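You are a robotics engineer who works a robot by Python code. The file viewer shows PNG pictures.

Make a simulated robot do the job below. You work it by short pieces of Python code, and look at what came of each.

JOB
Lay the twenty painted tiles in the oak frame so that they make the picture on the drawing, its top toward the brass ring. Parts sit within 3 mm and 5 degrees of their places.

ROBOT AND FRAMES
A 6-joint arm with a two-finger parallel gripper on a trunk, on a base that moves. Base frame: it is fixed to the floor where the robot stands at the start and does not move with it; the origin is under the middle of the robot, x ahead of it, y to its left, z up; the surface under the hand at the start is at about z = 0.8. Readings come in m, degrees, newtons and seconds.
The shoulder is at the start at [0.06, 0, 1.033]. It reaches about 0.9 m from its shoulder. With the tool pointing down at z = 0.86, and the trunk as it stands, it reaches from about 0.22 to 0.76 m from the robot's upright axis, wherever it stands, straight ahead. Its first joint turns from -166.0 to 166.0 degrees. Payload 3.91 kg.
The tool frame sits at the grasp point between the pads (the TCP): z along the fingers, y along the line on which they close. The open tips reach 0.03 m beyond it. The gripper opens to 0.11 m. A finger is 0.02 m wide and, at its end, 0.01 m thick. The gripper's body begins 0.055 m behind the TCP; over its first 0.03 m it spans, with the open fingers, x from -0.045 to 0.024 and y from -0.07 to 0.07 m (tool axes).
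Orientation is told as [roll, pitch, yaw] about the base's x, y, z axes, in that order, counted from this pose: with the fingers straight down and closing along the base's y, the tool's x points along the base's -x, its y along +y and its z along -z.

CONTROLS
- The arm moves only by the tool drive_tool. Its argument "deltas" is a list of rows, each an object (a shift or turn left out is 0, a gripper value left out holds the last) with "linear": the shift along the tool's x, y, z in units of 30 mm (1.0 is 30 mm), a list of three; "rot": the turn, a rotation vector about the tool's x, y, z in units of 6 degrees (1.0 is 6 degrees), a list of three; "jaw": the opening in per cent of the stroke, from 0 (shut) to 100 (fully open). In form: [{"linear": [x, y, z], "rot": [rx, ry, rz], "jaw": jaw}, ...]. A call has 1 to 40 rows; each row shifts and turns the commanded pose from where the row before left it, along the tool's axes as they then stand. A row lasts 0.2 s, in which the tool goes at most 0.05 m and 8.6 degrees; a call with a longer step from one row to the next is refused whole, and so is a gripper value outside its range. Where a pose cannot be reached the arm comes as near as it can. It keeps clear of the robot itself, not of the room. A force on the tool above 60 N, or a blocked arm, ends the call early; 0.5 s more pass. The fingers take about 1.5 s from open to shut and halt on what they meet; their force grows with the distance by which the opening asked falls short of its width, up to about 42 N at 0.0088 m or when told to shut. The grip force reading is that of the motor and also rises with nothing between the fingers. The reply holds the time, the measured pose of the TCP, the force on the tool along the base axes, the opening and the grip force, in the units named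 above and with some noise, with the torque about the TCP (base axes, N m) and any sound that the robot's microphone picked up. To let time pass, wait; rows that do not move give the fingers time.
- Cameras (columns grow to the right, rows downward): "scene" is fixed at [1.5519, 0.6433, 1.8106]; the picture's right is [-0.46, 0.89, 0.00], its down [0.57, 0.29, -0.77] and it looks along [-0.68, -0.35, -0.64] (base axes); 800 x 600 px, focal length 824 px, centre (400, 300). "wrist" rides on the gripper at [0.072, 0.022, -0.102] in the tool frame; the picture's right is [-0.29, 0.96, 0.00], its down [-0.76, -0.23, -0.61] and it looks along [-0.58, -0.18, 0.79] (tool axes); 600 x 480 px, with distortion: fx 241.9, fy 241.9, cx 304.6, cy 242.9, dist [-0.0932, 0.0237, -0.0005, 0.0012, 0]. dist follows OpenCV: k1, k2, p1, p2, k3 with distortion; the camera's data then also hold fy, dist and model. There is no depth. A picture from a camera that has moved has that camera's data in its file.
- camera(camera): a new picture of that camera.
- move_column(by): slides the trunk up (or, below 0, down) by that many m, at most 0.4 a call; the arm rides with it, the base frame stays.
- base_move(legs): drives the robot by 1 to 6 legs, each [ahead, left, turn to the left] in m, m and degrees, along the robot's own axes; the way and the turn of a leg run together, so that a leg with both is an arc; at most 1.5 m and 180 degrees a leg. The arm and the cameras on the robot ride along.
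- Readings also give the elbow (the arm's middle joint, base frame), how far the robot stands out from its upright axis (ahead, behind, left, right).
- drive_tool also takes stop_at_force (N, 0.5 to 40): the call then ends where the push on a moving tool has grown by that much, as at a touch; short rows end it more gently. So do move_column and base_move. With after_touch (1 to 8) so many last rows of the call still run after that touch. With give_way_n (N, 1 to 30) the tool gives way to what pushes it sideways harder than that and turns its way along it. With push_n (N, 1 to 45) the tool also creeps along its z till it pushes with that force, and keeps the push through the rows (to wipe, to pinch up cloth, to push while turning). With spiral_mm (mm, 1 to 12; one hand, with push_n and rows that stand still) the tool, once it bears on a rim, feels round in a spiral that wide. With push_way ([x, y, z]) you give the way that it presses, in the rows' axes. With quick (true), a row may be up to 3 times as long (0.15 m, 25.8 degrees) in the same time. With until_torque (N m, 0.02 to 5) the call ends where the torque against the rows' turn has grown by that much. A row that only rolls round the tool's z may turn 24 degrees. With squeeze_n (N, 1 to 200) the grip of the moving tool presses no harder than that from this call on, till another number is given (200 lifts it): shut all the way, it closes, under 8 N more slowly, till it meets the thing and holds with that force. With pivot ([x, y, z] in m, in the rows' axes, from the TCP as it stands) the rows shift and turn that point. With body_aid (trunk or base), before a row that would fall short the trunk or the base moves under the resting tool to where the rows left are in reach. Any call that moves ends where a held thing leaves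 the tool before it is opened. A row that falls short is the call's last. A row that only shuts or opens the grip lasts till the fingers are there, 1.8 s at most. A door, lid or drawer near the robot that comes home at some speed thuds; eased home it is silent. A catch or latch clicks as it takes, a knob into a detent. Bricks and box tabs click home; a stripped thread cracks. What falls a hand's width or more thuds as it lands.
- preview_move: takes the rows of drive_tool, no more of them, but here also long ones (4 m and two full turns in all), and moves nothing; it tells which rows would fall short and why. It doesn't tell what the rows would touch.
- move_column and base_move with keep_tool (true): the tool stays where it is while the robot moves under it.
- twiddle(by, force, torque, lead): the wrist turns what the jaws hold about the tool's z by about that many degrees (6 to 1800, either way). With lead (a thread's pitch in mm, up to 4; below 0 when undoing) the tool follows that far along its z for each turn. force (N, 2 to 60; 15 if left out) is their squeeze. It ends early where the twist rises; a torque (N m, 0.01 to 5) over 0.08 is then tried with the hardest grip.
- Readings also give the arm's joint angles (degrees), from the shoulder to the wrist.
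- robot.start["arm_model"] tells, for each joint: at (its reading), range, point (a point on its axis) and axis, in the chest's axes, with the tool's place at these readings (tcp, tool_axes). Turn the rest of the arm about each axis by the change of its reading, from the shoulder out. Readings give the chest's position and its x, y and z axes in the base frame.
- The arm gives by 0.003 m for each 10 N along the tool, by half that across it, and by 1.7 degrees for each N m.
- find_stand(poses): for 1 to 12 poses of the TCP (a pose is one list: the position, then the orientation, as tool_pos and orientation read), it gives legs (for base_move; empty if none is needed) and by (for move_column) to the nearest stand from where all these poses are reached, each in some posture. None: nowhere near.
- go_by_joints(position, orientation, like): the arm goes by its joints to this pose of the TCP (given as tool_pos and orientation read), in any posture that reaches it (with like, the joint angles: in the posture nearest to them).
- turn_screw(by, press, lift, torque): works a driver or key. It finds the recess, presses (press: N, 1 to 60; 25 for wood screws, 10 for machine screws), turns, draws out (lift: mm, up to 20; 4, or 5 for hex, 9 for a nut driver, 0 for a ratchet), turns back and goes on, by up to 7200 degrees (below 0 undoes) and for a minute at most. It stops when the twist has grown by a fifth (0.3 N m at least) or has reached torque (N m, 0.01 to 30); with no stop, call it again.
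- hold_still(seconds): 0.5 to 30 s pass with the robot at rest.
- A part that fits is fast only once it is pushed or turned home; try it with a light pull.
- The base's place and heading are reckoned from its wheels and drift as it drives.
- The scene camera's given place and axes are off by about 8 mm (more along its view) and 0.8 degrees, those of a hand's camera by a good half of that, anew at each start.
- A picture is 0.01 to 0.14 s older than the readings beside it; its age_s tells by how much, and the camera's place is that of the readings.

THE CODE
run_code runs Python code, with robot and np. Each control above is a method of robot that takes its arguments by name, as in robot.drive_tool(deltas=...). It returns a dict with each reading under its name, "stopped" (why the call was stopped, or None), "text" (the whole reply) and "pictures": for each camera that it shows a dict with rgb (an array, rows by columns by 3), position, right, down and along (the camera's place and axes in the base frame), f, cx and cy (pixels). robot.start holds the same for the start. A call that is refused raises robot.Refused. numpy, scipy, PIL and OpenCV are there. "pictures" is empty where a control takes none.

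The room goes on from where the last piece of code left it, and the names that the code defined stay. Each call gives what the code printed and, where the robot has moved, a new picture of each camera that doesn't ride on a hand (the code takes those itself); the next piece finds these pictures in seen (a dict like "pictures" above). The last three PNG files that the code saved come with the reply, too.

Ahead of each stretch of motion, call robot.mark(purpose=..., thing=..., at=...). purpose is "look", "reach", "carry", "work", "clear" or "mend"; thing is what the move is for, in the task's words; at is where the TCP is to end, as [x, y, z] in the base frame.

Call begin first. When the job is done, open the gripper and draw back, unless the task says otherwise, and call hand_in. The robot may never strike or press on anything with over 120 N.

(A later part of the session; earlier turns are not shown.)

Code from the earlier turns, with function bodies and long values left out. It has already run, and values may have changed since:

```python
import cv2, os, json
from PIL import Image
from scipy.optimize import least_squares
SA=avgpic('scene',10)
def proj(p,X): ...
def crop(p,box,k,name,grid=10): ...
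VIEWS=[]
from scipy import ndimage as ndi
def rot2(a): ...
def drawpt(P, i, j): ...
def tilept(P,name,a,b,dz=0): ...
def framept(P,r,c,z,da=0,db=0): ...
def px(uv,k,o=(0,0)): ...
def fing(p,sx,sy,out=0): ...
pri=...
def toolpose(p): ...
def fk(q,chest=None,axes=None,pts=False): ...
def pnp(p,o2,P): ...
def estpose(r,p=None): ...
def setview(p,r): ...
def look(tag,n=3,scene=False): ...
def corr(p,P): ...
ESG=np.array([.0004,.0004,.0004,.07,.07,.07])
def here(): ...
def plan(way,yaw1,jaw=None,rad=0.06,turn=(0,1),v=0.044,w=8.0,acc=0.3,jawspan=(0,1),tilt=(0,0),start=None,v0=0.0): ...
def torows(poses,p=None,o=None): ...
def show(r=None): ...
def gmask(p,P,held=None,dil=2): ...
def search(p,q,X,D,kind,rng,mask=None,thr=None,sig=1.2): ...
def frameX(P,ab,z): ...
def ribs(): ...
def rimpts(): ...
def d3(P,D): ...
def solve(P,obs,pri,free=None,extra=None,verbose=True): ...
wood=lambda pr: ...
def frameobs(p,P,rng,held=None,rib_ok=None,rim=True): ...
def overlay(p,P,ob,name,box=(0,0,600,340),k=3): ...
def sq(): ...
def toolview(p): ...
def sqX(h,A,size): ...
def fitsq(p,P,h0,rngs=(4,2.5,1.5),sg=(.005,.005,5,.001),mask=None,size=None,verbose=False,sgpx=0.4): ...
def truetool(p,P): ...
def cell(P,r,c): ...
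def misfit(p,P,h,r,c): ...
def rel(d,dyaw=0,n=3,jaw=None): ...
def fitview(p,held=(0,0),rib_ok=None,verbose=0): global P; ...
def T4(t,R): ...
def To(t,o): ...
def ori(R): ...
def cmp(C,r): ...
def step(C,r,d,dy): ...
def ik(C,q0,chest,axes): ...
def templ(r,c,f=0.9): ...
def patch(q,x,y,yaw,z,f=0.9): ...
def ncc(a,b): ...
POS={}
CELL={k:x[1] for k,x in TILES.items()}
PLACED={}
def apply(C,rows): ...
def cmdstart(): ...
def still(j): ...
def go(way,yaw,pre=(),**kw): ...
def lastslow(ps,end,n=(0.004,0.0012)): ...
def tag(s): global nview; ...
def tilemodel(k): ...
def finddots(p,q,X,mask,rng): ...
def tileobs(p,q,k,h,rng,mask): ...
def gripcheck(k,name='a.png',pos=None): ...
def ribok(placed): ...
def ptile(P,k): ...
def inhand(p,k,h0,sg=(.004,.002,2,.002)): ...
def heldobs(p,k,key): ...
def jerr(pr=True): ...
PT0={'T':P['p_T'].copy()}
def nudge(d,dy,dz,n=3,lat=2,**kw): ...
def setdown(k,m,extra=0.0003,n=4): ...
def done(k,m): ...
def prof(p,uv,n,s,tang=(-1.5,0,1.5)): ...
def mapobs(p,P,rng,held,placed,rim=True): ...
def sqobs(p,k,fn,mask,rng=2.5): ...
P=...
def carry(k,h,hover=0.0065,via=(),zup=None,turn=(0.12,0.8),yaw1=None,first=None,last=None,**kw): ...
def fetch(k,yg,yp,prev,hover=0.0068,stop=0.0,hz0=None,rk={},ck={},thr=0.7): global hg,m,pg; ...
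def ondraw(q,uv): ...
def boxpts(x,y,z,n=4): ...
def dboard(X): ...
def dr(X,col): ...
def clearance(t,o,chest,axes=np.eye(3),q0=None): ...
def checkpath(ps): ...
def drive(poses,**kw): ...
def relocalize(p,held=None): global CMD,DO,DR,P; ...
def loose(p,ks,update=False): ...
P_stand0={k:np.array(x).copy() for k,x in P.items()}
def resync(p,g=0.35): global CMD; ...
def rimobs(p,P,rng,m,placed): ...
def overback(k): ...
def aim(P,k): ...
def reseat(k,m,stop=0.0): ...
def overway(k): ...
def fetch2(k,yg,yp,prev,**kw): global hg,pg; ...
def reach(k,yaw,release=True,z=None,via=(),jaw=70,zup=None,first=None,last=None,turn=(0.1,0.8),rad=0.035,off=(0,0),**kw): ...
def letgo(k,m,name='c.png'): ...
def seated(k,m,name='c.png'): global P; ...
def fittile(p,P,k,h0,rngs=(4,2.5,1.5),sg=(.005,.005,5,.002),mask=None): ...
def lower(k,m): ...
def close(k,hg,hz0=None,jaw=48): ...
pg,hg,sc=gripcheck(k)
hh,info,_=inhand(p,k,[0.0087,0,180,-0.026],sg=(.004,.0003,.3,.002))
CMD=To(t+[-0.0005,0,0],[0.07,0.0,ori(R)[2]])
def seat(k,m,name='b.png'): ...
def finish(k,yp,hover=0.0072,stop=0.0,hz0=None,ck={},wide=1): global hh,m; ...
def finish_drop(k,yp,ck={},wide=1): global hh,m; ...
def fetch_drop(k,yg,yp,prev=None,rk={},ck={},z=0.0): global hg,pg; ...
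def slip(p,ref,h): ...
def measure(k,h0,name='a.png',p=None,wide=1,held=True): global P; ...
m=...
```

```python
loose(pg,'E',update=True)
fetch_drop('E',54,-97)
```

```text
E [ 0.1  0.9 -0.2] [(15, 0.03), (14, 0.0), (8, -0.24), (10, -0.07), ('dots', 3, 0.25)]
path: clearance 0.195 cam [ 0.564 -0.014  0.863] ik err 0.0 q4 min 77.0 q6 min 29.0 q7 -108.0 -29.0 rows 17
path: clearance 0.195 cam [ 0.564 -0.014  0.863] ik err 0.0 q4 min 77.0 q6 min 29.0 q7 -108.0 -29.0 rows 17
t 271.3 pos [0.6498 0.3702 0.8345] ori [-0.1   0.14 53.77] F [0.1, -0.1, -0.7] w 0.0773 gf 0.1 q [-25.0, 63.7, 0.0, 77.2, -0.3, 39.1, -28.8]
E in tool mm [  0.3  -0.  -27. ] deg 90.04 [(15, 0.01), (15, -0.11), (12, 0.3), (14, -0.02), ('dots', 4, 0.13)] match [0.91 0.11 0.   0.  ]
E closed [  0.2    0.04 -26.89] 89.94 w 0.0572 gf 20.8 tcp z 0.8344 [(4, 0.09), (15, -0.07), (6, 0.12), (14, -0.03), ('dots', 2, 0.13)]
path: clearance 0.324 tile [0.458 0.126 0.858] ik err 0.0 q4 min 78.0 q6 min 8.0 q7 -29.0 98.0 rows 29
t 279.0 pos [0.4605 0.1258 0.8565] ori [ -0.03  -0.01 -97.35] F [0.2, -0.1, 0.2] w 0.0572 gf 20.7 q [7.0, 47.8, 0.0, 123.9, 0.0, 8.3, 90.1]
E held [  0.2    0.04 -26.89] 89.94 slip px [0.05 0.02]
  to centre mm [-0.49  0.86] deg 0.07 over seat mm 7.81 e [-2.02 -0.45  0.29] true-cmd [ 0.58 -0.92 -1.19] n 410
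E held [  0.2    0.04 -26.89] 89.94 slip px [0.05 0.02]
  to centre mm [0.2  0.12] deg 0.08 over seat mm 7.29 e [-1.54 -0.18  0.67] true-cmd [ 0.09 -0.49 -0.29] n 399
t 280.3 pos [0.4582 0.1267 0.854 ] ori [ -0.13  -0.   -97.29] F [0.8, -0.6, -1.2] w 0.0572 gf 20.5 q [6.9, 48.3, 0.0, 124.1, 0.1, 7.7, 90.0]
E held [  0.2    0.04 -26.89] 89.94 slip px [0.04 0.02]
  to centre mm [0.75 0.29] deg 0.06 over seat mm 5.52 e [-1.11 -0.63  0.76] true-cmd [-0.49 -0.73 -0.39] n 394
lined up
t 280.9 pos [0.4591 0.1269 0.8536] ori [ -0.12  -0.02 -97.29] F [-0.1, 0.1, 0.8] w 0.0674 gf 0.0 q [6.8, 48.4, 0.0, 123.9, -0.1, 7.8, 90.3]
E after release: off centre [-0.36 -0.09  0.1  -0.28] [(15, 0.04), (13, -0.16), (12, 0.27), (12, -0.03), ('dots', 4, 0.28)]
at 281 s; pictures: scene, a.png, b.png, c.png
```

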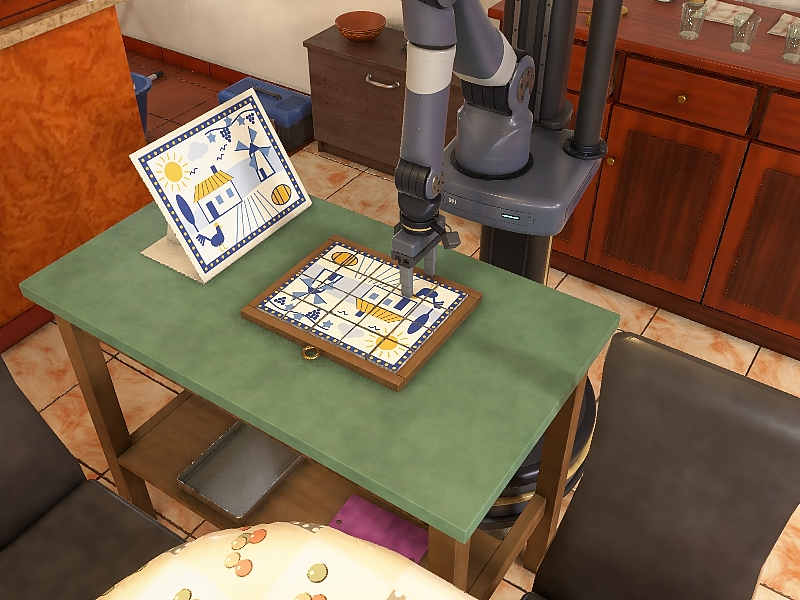

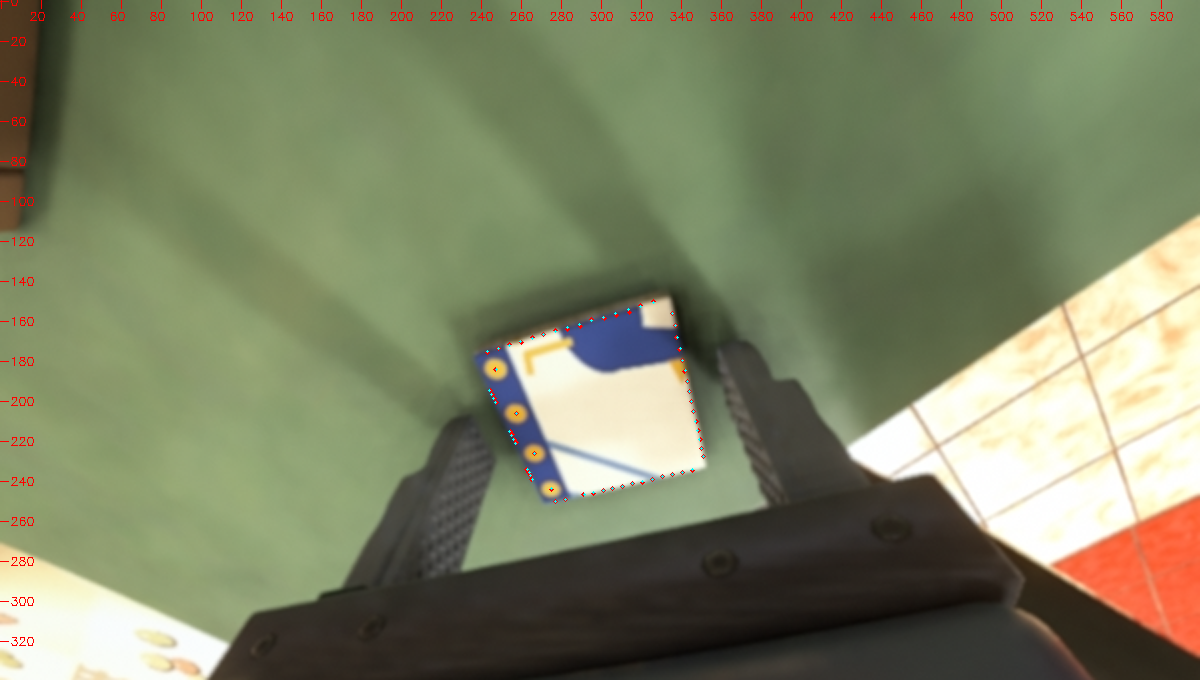

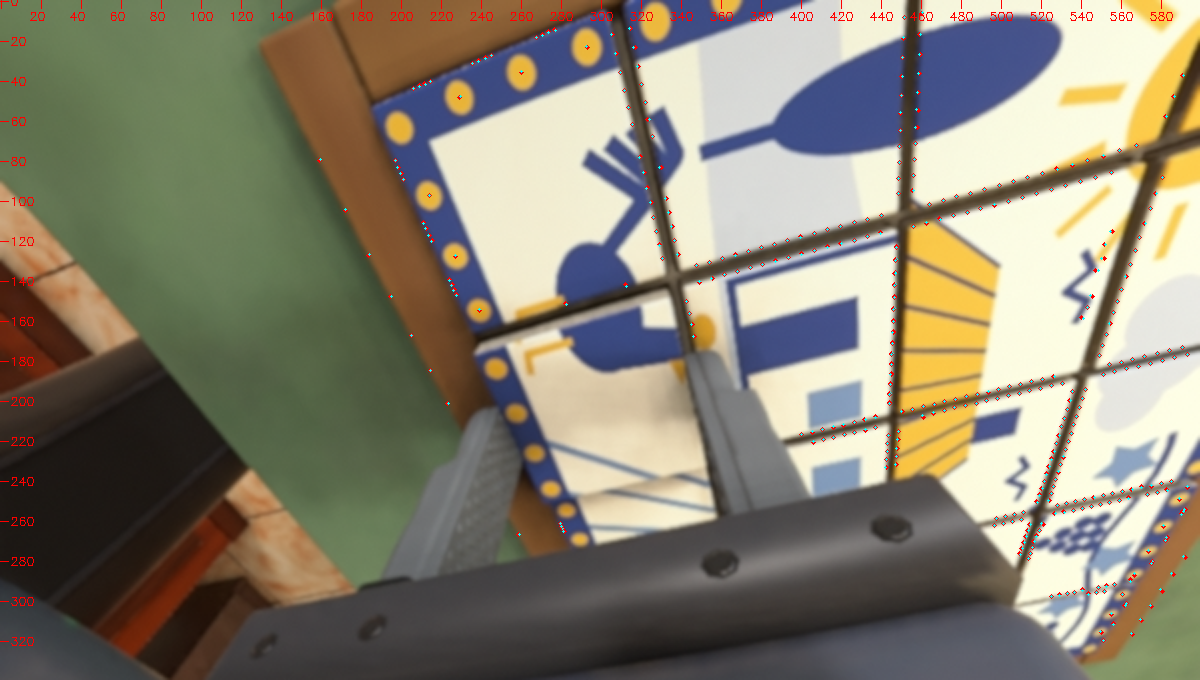

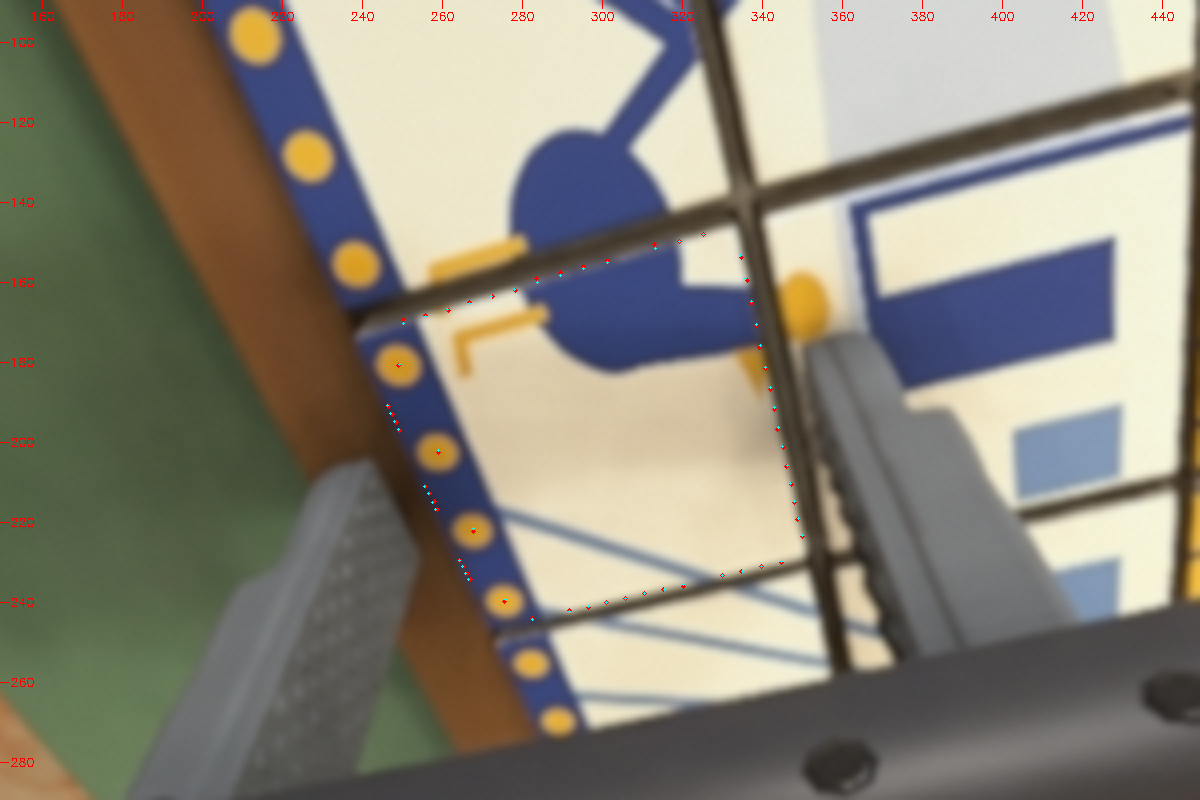

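```python
c=CMD[:3,3].copy(); end=[0.47,0.17,1.04]
robot.mark(purpose='clear',thing='finished tile picture',at=end)
drive(go([[c[0],c[1],0.93],end],cmdstart()[1],jaw=100,jawspan=(0.15,1),rad=0.05)); show()
pf=look(tag('final'),n=6,scene=True); key='e_'+pf['tag']; P[key]=np.zeros(6); pri[key]=(0,ESG*[4,4,2,1,1,2])
for rng in(4,2.5,1.5):
    mo,used=mapobs(pf,P,rng,None,list(PLACED)); P=solve(P,mo,pri,free=[key],verbose=0)
mk=gmask(pf,P,dil=1)
for k in sorted(CELL,key=CELL.get):
    h0=np.r_[cell(P,*CELL[k]),P['fr'][2],P['zs'][0]]
    h,info,_=fittile(pf,P,k,h0,rngs=(1.5,1.2),sg=(.002,.002,2,.0003),mask=mk)
    print(k,CELL[k],'final view',((h-h0)[:3]*[1000,1000,1]).round(1),'n',sum(x[0] for x in info[:4]),' close views',(P['p_'+k]*[1000,1000,1]).round(1))
S1=pf['scene']; S0c=corr(SA,P_stand0); S1c=corr(S1,P_stand0)
def framed(q,Pm):
    a,b=np.meshgrid(np.arange(0.175,-0.155,-0.0004),np.arange(0.19,-0.19,-0.0004),indexing='ij')
    uv=proj(q,frameX(Pm,np.c_[a.ravel(),b.ravel()],Pm['zs'][0])).reshape(*a.shape,2).astype(np.float32)
    return np.clip(cv2.remap(q['rgb'].astype(np.float32),uv[...,0],uv[...,1],cv2.INTER_CUBIC),0,255).astype(np.uint8)
Image.fromarray(np.hstack([framed(S1c,P_stand0),framed(corr(pf,P),P)])).save('a.png')
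crop(S1,(225,215,500,405),6,'b.png',0)
dd=np.abs(S1['rgb']-SA['rgb']).mean(2); Image.fromarray(np.clip(dd*4,0,255).astype(np.uint8)).save('c.png')
```

```text
path: clearance 0.325 tile [0.458 0.127 0.863] ik err 0.0 q4 min 120.0 q6 min 9.0 q7 90.0 99.0 rows 8
t 283.0 pos [0.4699 0.1698 1.039 ] ori [ -0.    -0.1  -97.38] F [-0.4, 0.2, -0.3] w 0.1097 gf 0.0 q [-2.4, 12.5, 0.0, 120.1, -0.1, 47.4, 99.6]
G (0, 0) final view [-0.1  0.4  0.2] n 50  close views [0.2 0.1 0.1]
L (0, 1) final view [ 0.4 -0.6  0. ] n 53  close views [ 0.6 -0.4  0.2]
N (0, 2) final view [ 0.1 -0.1  0.7] n 27  close views [-0.1  0.4  0.3]
A (0, 3) final view [ 0.4 -0.5 -0.3] n 3  close views [ 0.4 -0.3 -0.1]
R (0, 4) final view [0. 0. 0.] n 0  close views [ 0.4  0.2 -0. ]
T (1, 0) final view [-0.1  0.5  0.5] n 53  close views [-0.2  0.4  0.3]
C (1, 1) final view [-0.4 -0.2  0.1] n 49  close views [-3.9 -0.2  0.1]
Q (1, 2) final view [ 0.1  0.1 -0. ] n 23  close views [-0.3  0.5  0.1]
D (1, 3) final view [0.4 0.4 1. ] n 19  close views [-0.1  0.5  0.3]
M (1, 4) final view [0.7 0.  0.4] n 10  close views [0.1 0.3 0. ]
P (2, 0) final view [0.3 0.6 0. ] n 52  close views [0.1 0.5 0.1]
S (2, 1) final view [0.  0.3 0.1] n 60  close views [ 0.1  0.1 -0. ]
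B (2, 2) final view [ 0.3 -1.2 -0.1] n 60  close views [ 0.3 -0.2  0.1]
F (2, 3) final view [ 0.3 -2.7  0.2] n 53  close views [ 0.5 -0.   0.3]
K (2, 4) final view [ 0.5 -0.7  1. ] n 22  close views [ 0.5 -0.5  0. ]
H (3, 0) final view [0.2 0.7 0.1] n 50  close views [-0.   0.5  0.1]
E (3, 1) final view [-0.3 -0.  -0.1] n 51  close views [-0.3 -0.1  0.1]
O (3, 2) final view [-0.7  0.4  0.5] n 49  close views [-0.6  0.5  0.2]
I (3, 3) final view [-0.4 -4.9 -0.2] n 53  close views [0.1 0.4 0.2]
J (3, 4) final view [ 1.9 -0.6  0.5] n 7  close views [0.1 0.3 0.4]
at 283 s; pictures: scene, a.png, b.png, c.png
```

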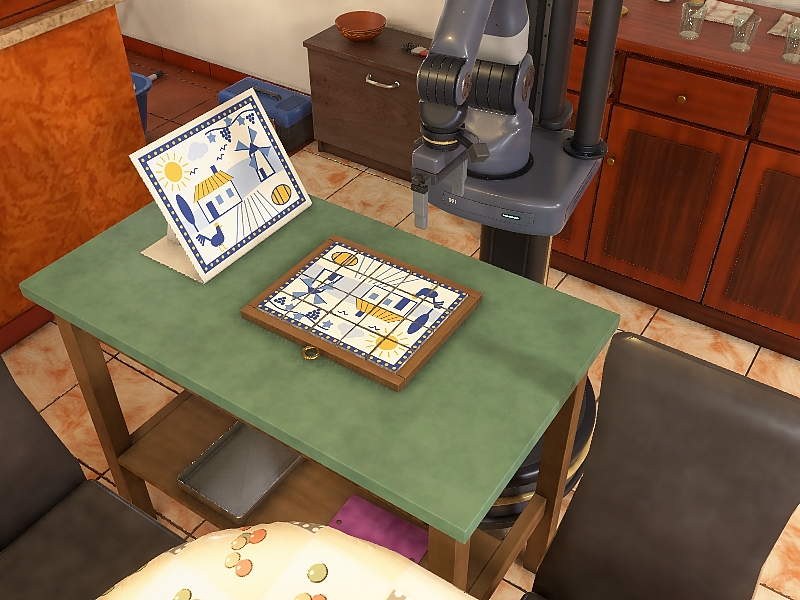

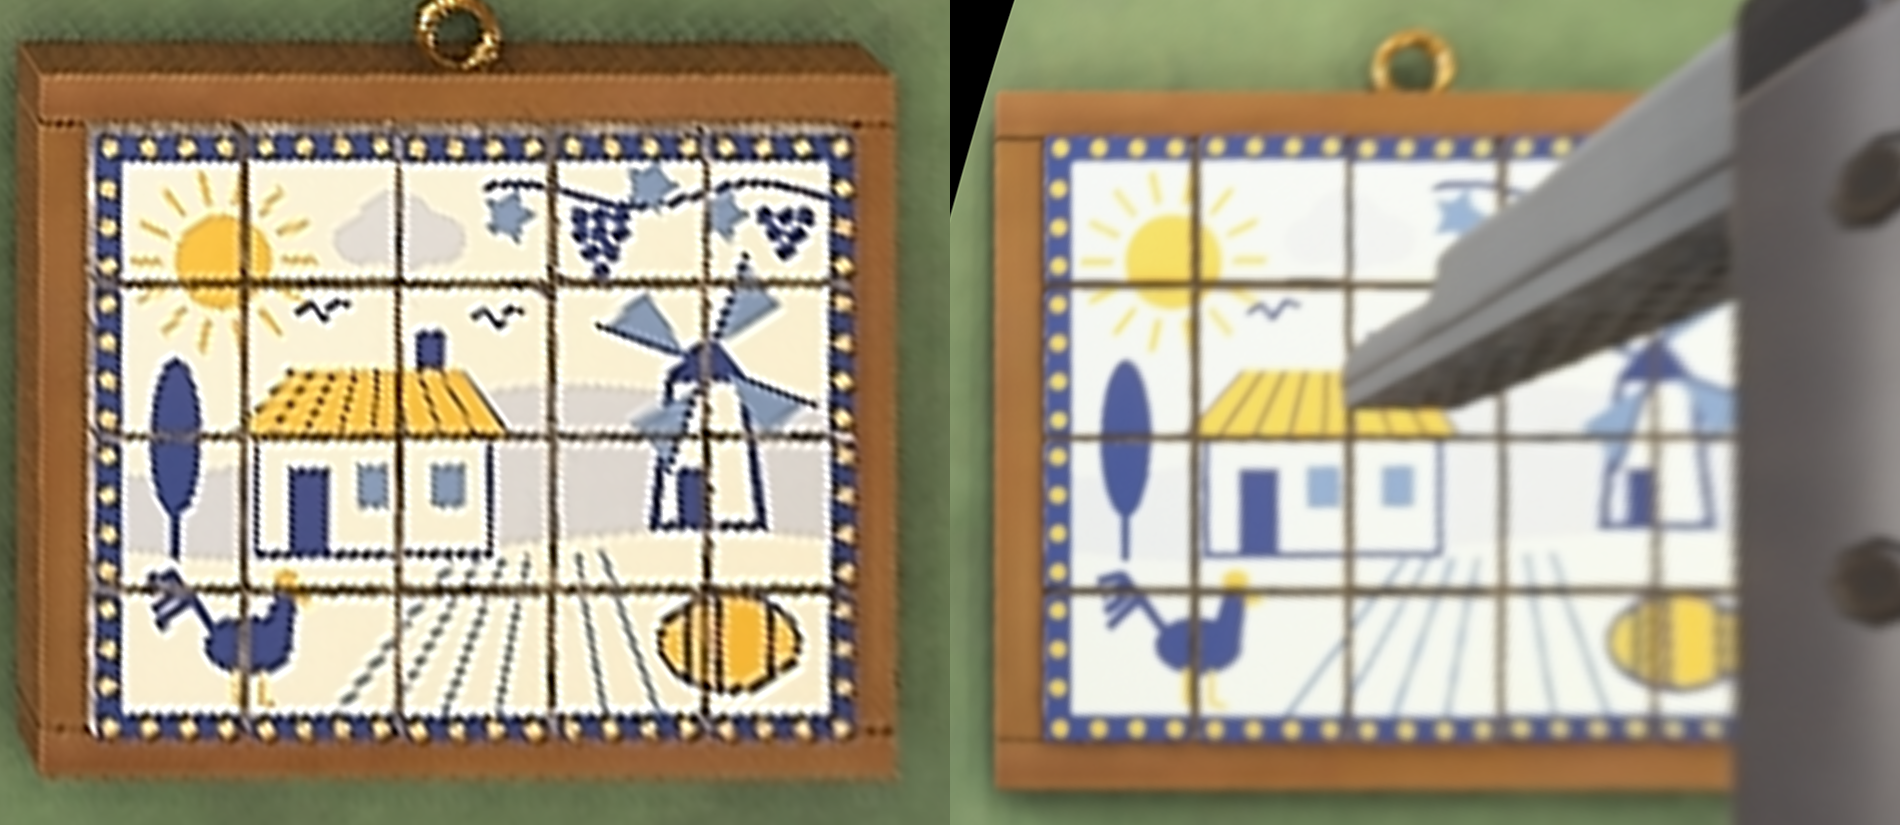

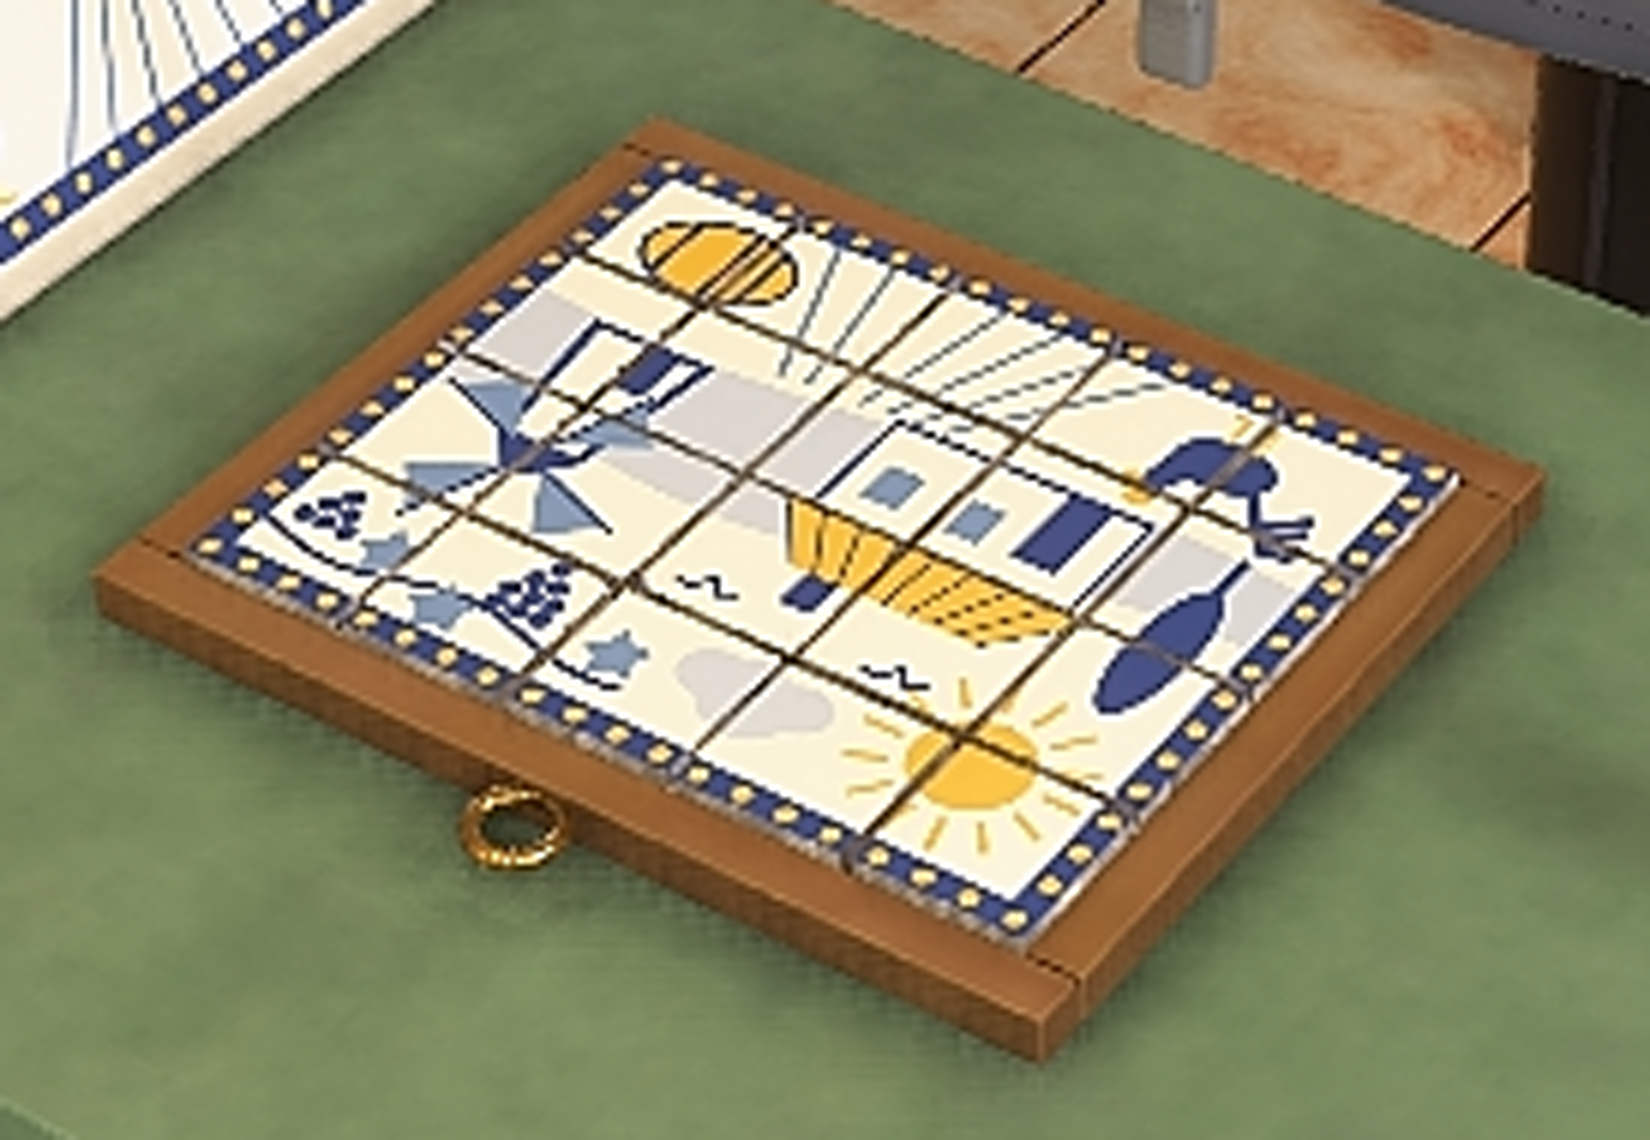

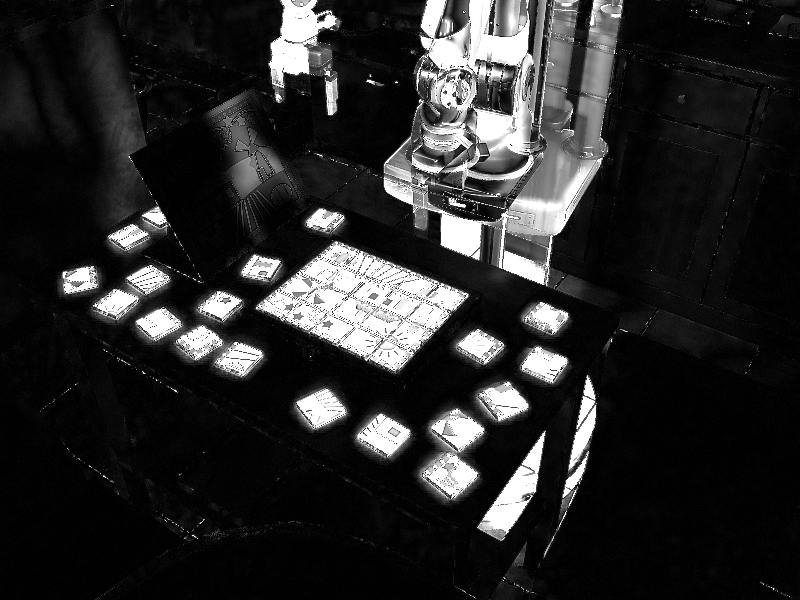

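```python
from PIL import Image
rs = robot.camera(camera="scene")
rw = robot.camera(camera="wrist")
ps = rs["pictures"]["scene"]; pw = rw["pictures"]["wrist"]
Image.fromarray(np.asarray(ps["rgb"]).astype(np.uint8)).resize((1600,1200), Image.LANCZOS).save("last_scene.png")
Image.fromarray(np.asarray(pw["rgb"]).astype(np.uint8)).resize((1500,1200), Image.LANCZOS).save("last_wrist.png")
print(rw["text"])
```

```text
taken
at 283 s; pictures: last_scene.png, last_wrist.png
```

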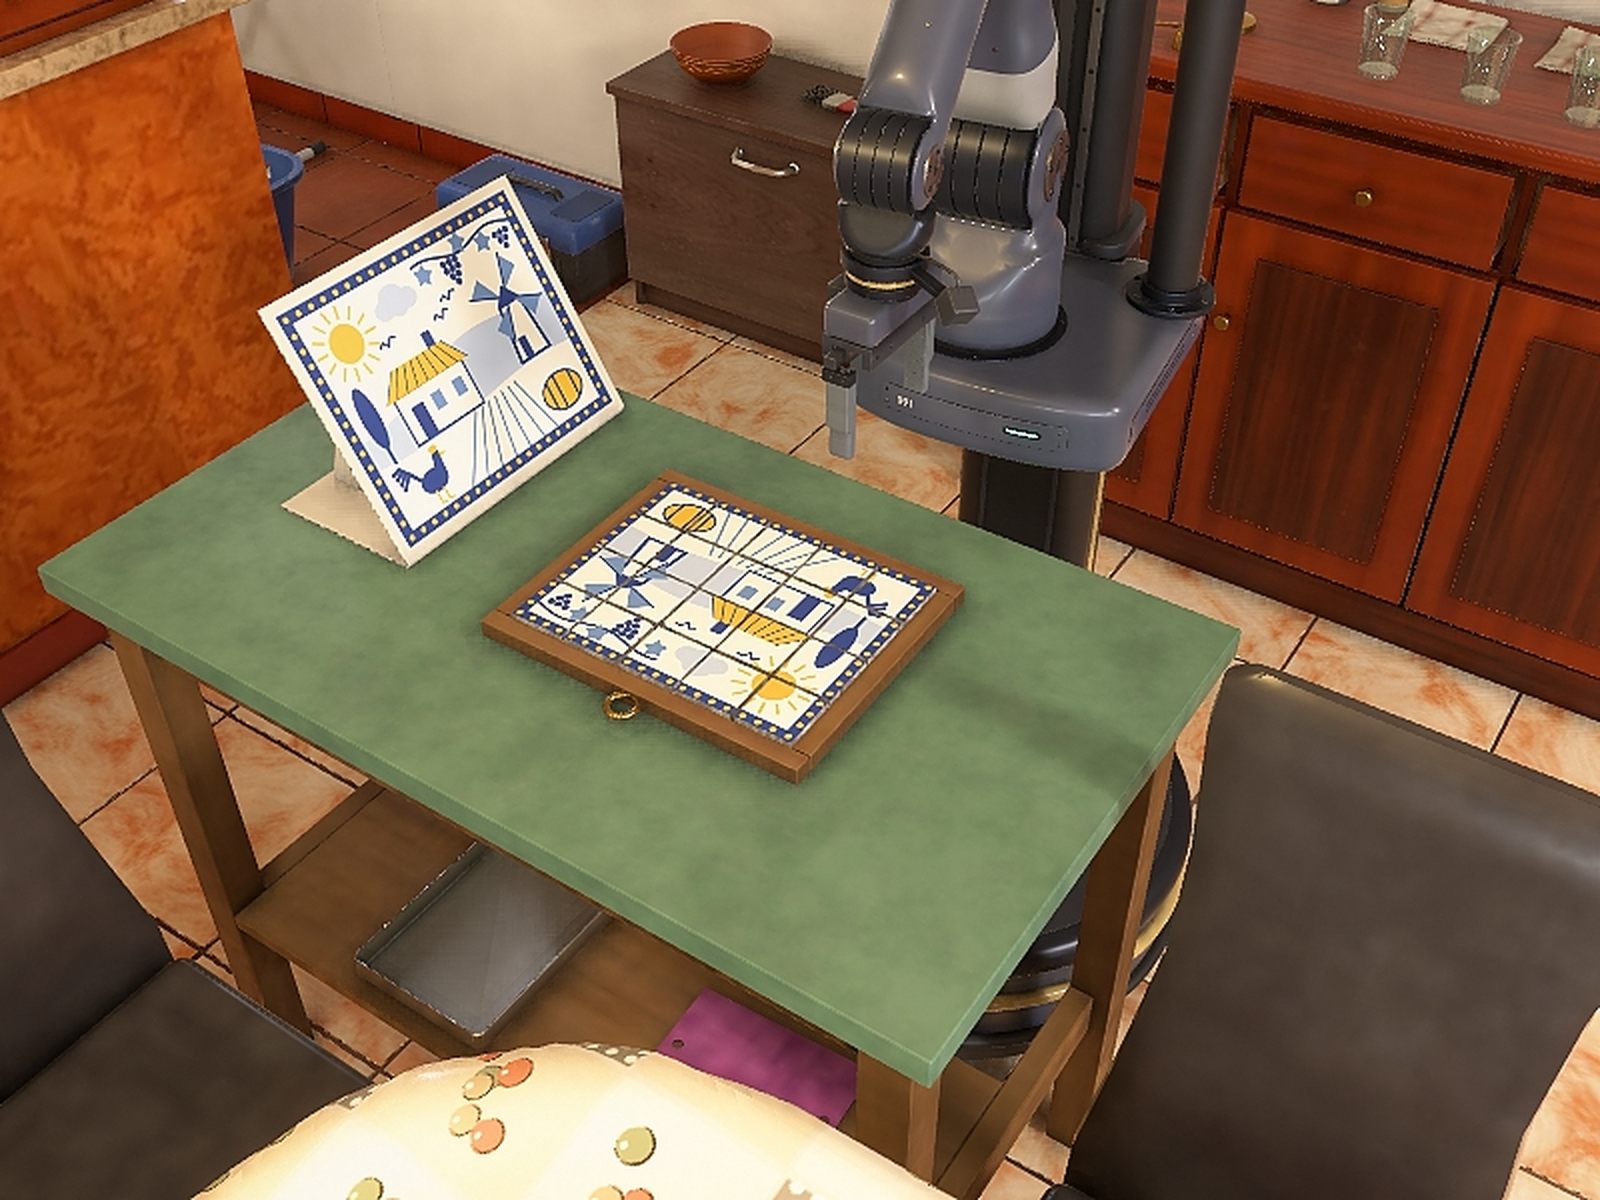

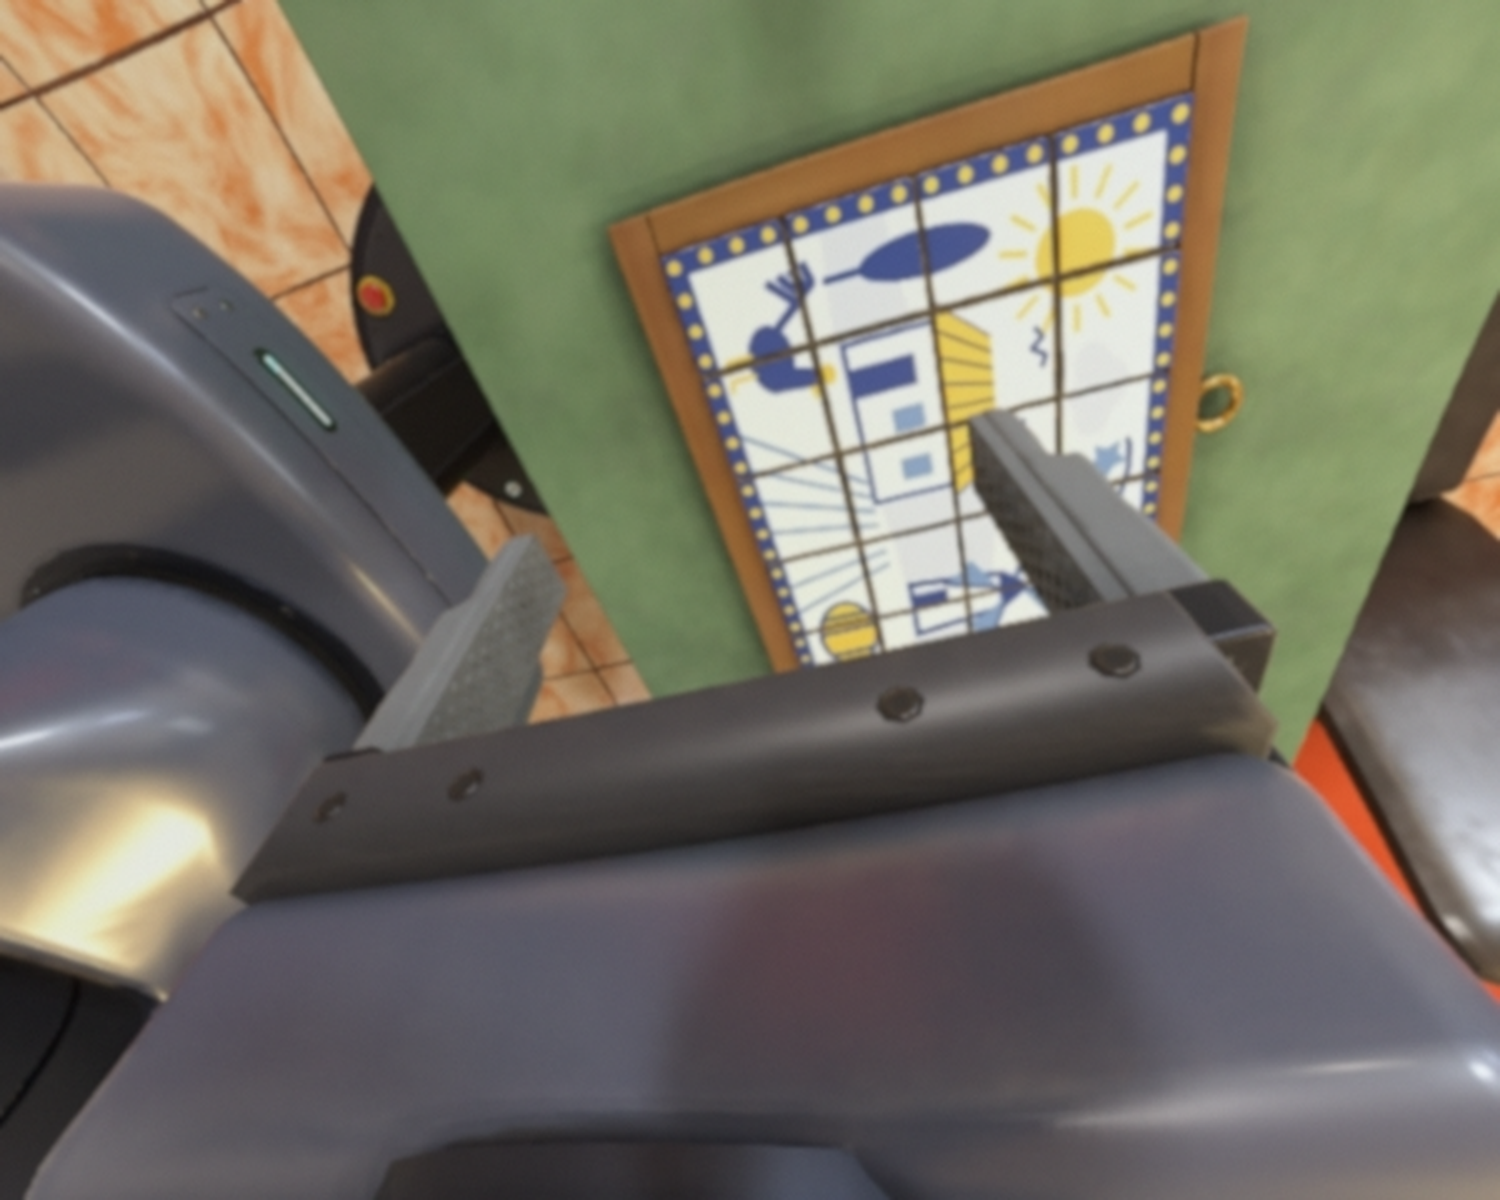

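```python
import cv2
ims=[np.asarray(robot.camera(camera="scene")["pictures"]["scene"]["rgb"]).astype(np.float32) for _ in range(4)]
avg=np.mean(ims,0)
big=cv2.resize(avg,(1600,1200),interpolation=cv2.INTER_CUBIC)
W,H=900,720; m=30
dst=np.float32([[m,m],[m+W,m],[m+W,m+H],[m,m+H]])
dr=np.float32([[273,317],[503,187],[613,402],[414,546]])
fr=np.float32([[797,746],[511,612],[669,482],[938,586]])
out=[]
for src in (dr,fr):
    M=cv2.getPerspectiveTransform(src,dst)
    out.append(cv2.warpPerspective(big,M,(W+2*m,H+2*m),flags=cv2.INTER_CUBIC))
Image.fromarray(np.clip(np.hstack(out),0,255).astype(np.uint8)).save("last_cmp.png")
```

```text
at 283 s; pictures: last_cmp.png
```

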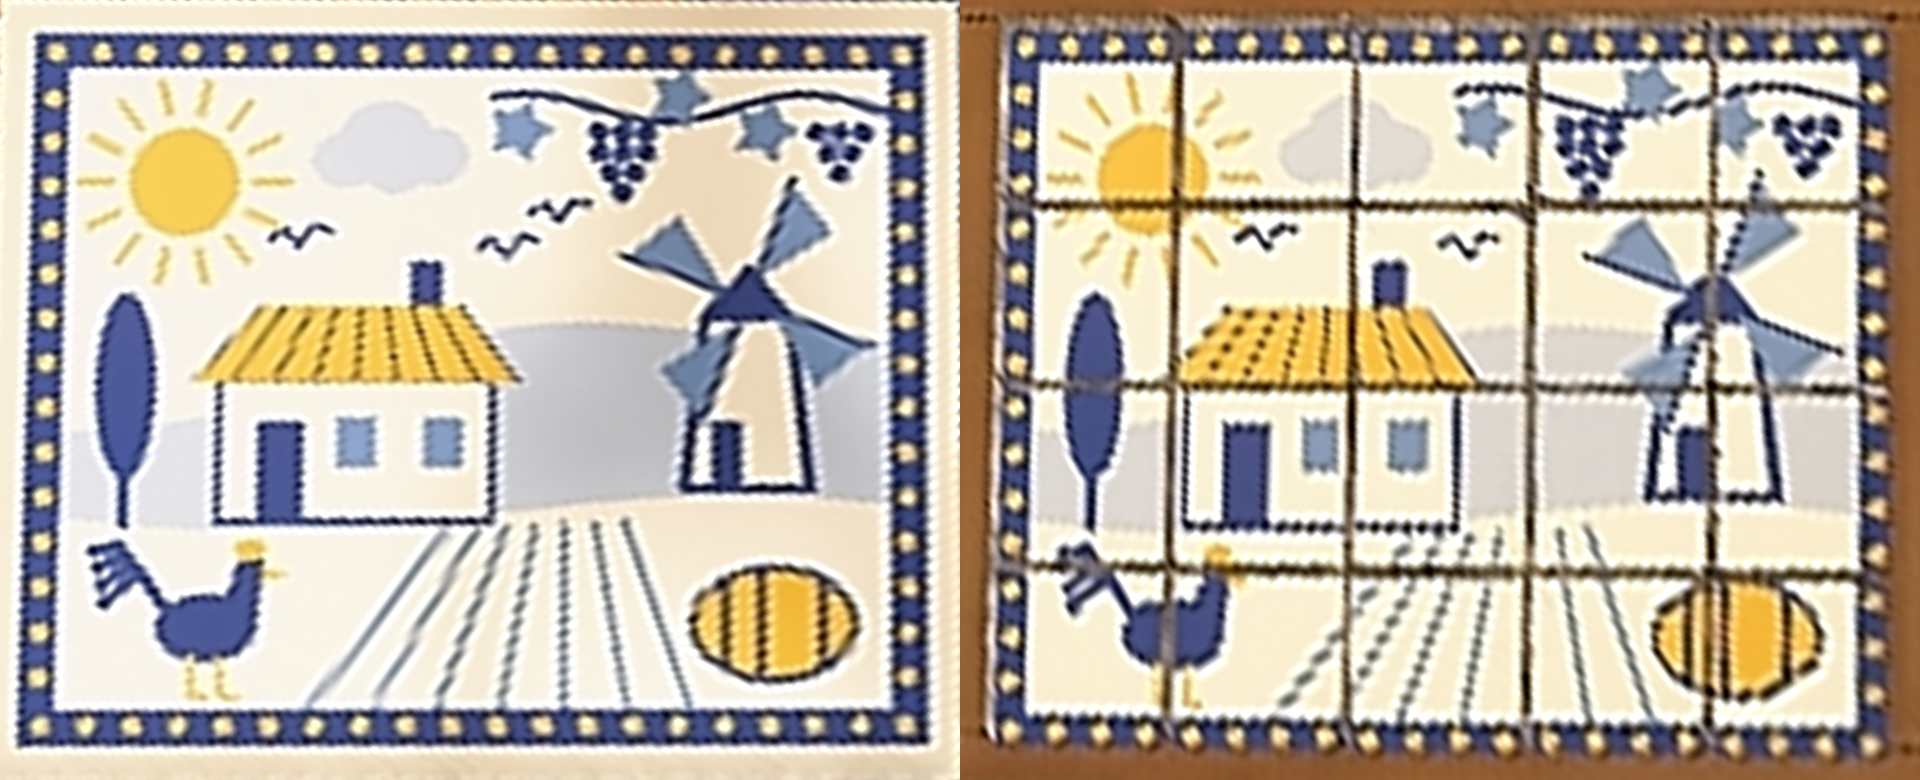

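Request:
hand_in()

```text
Handed in.
```

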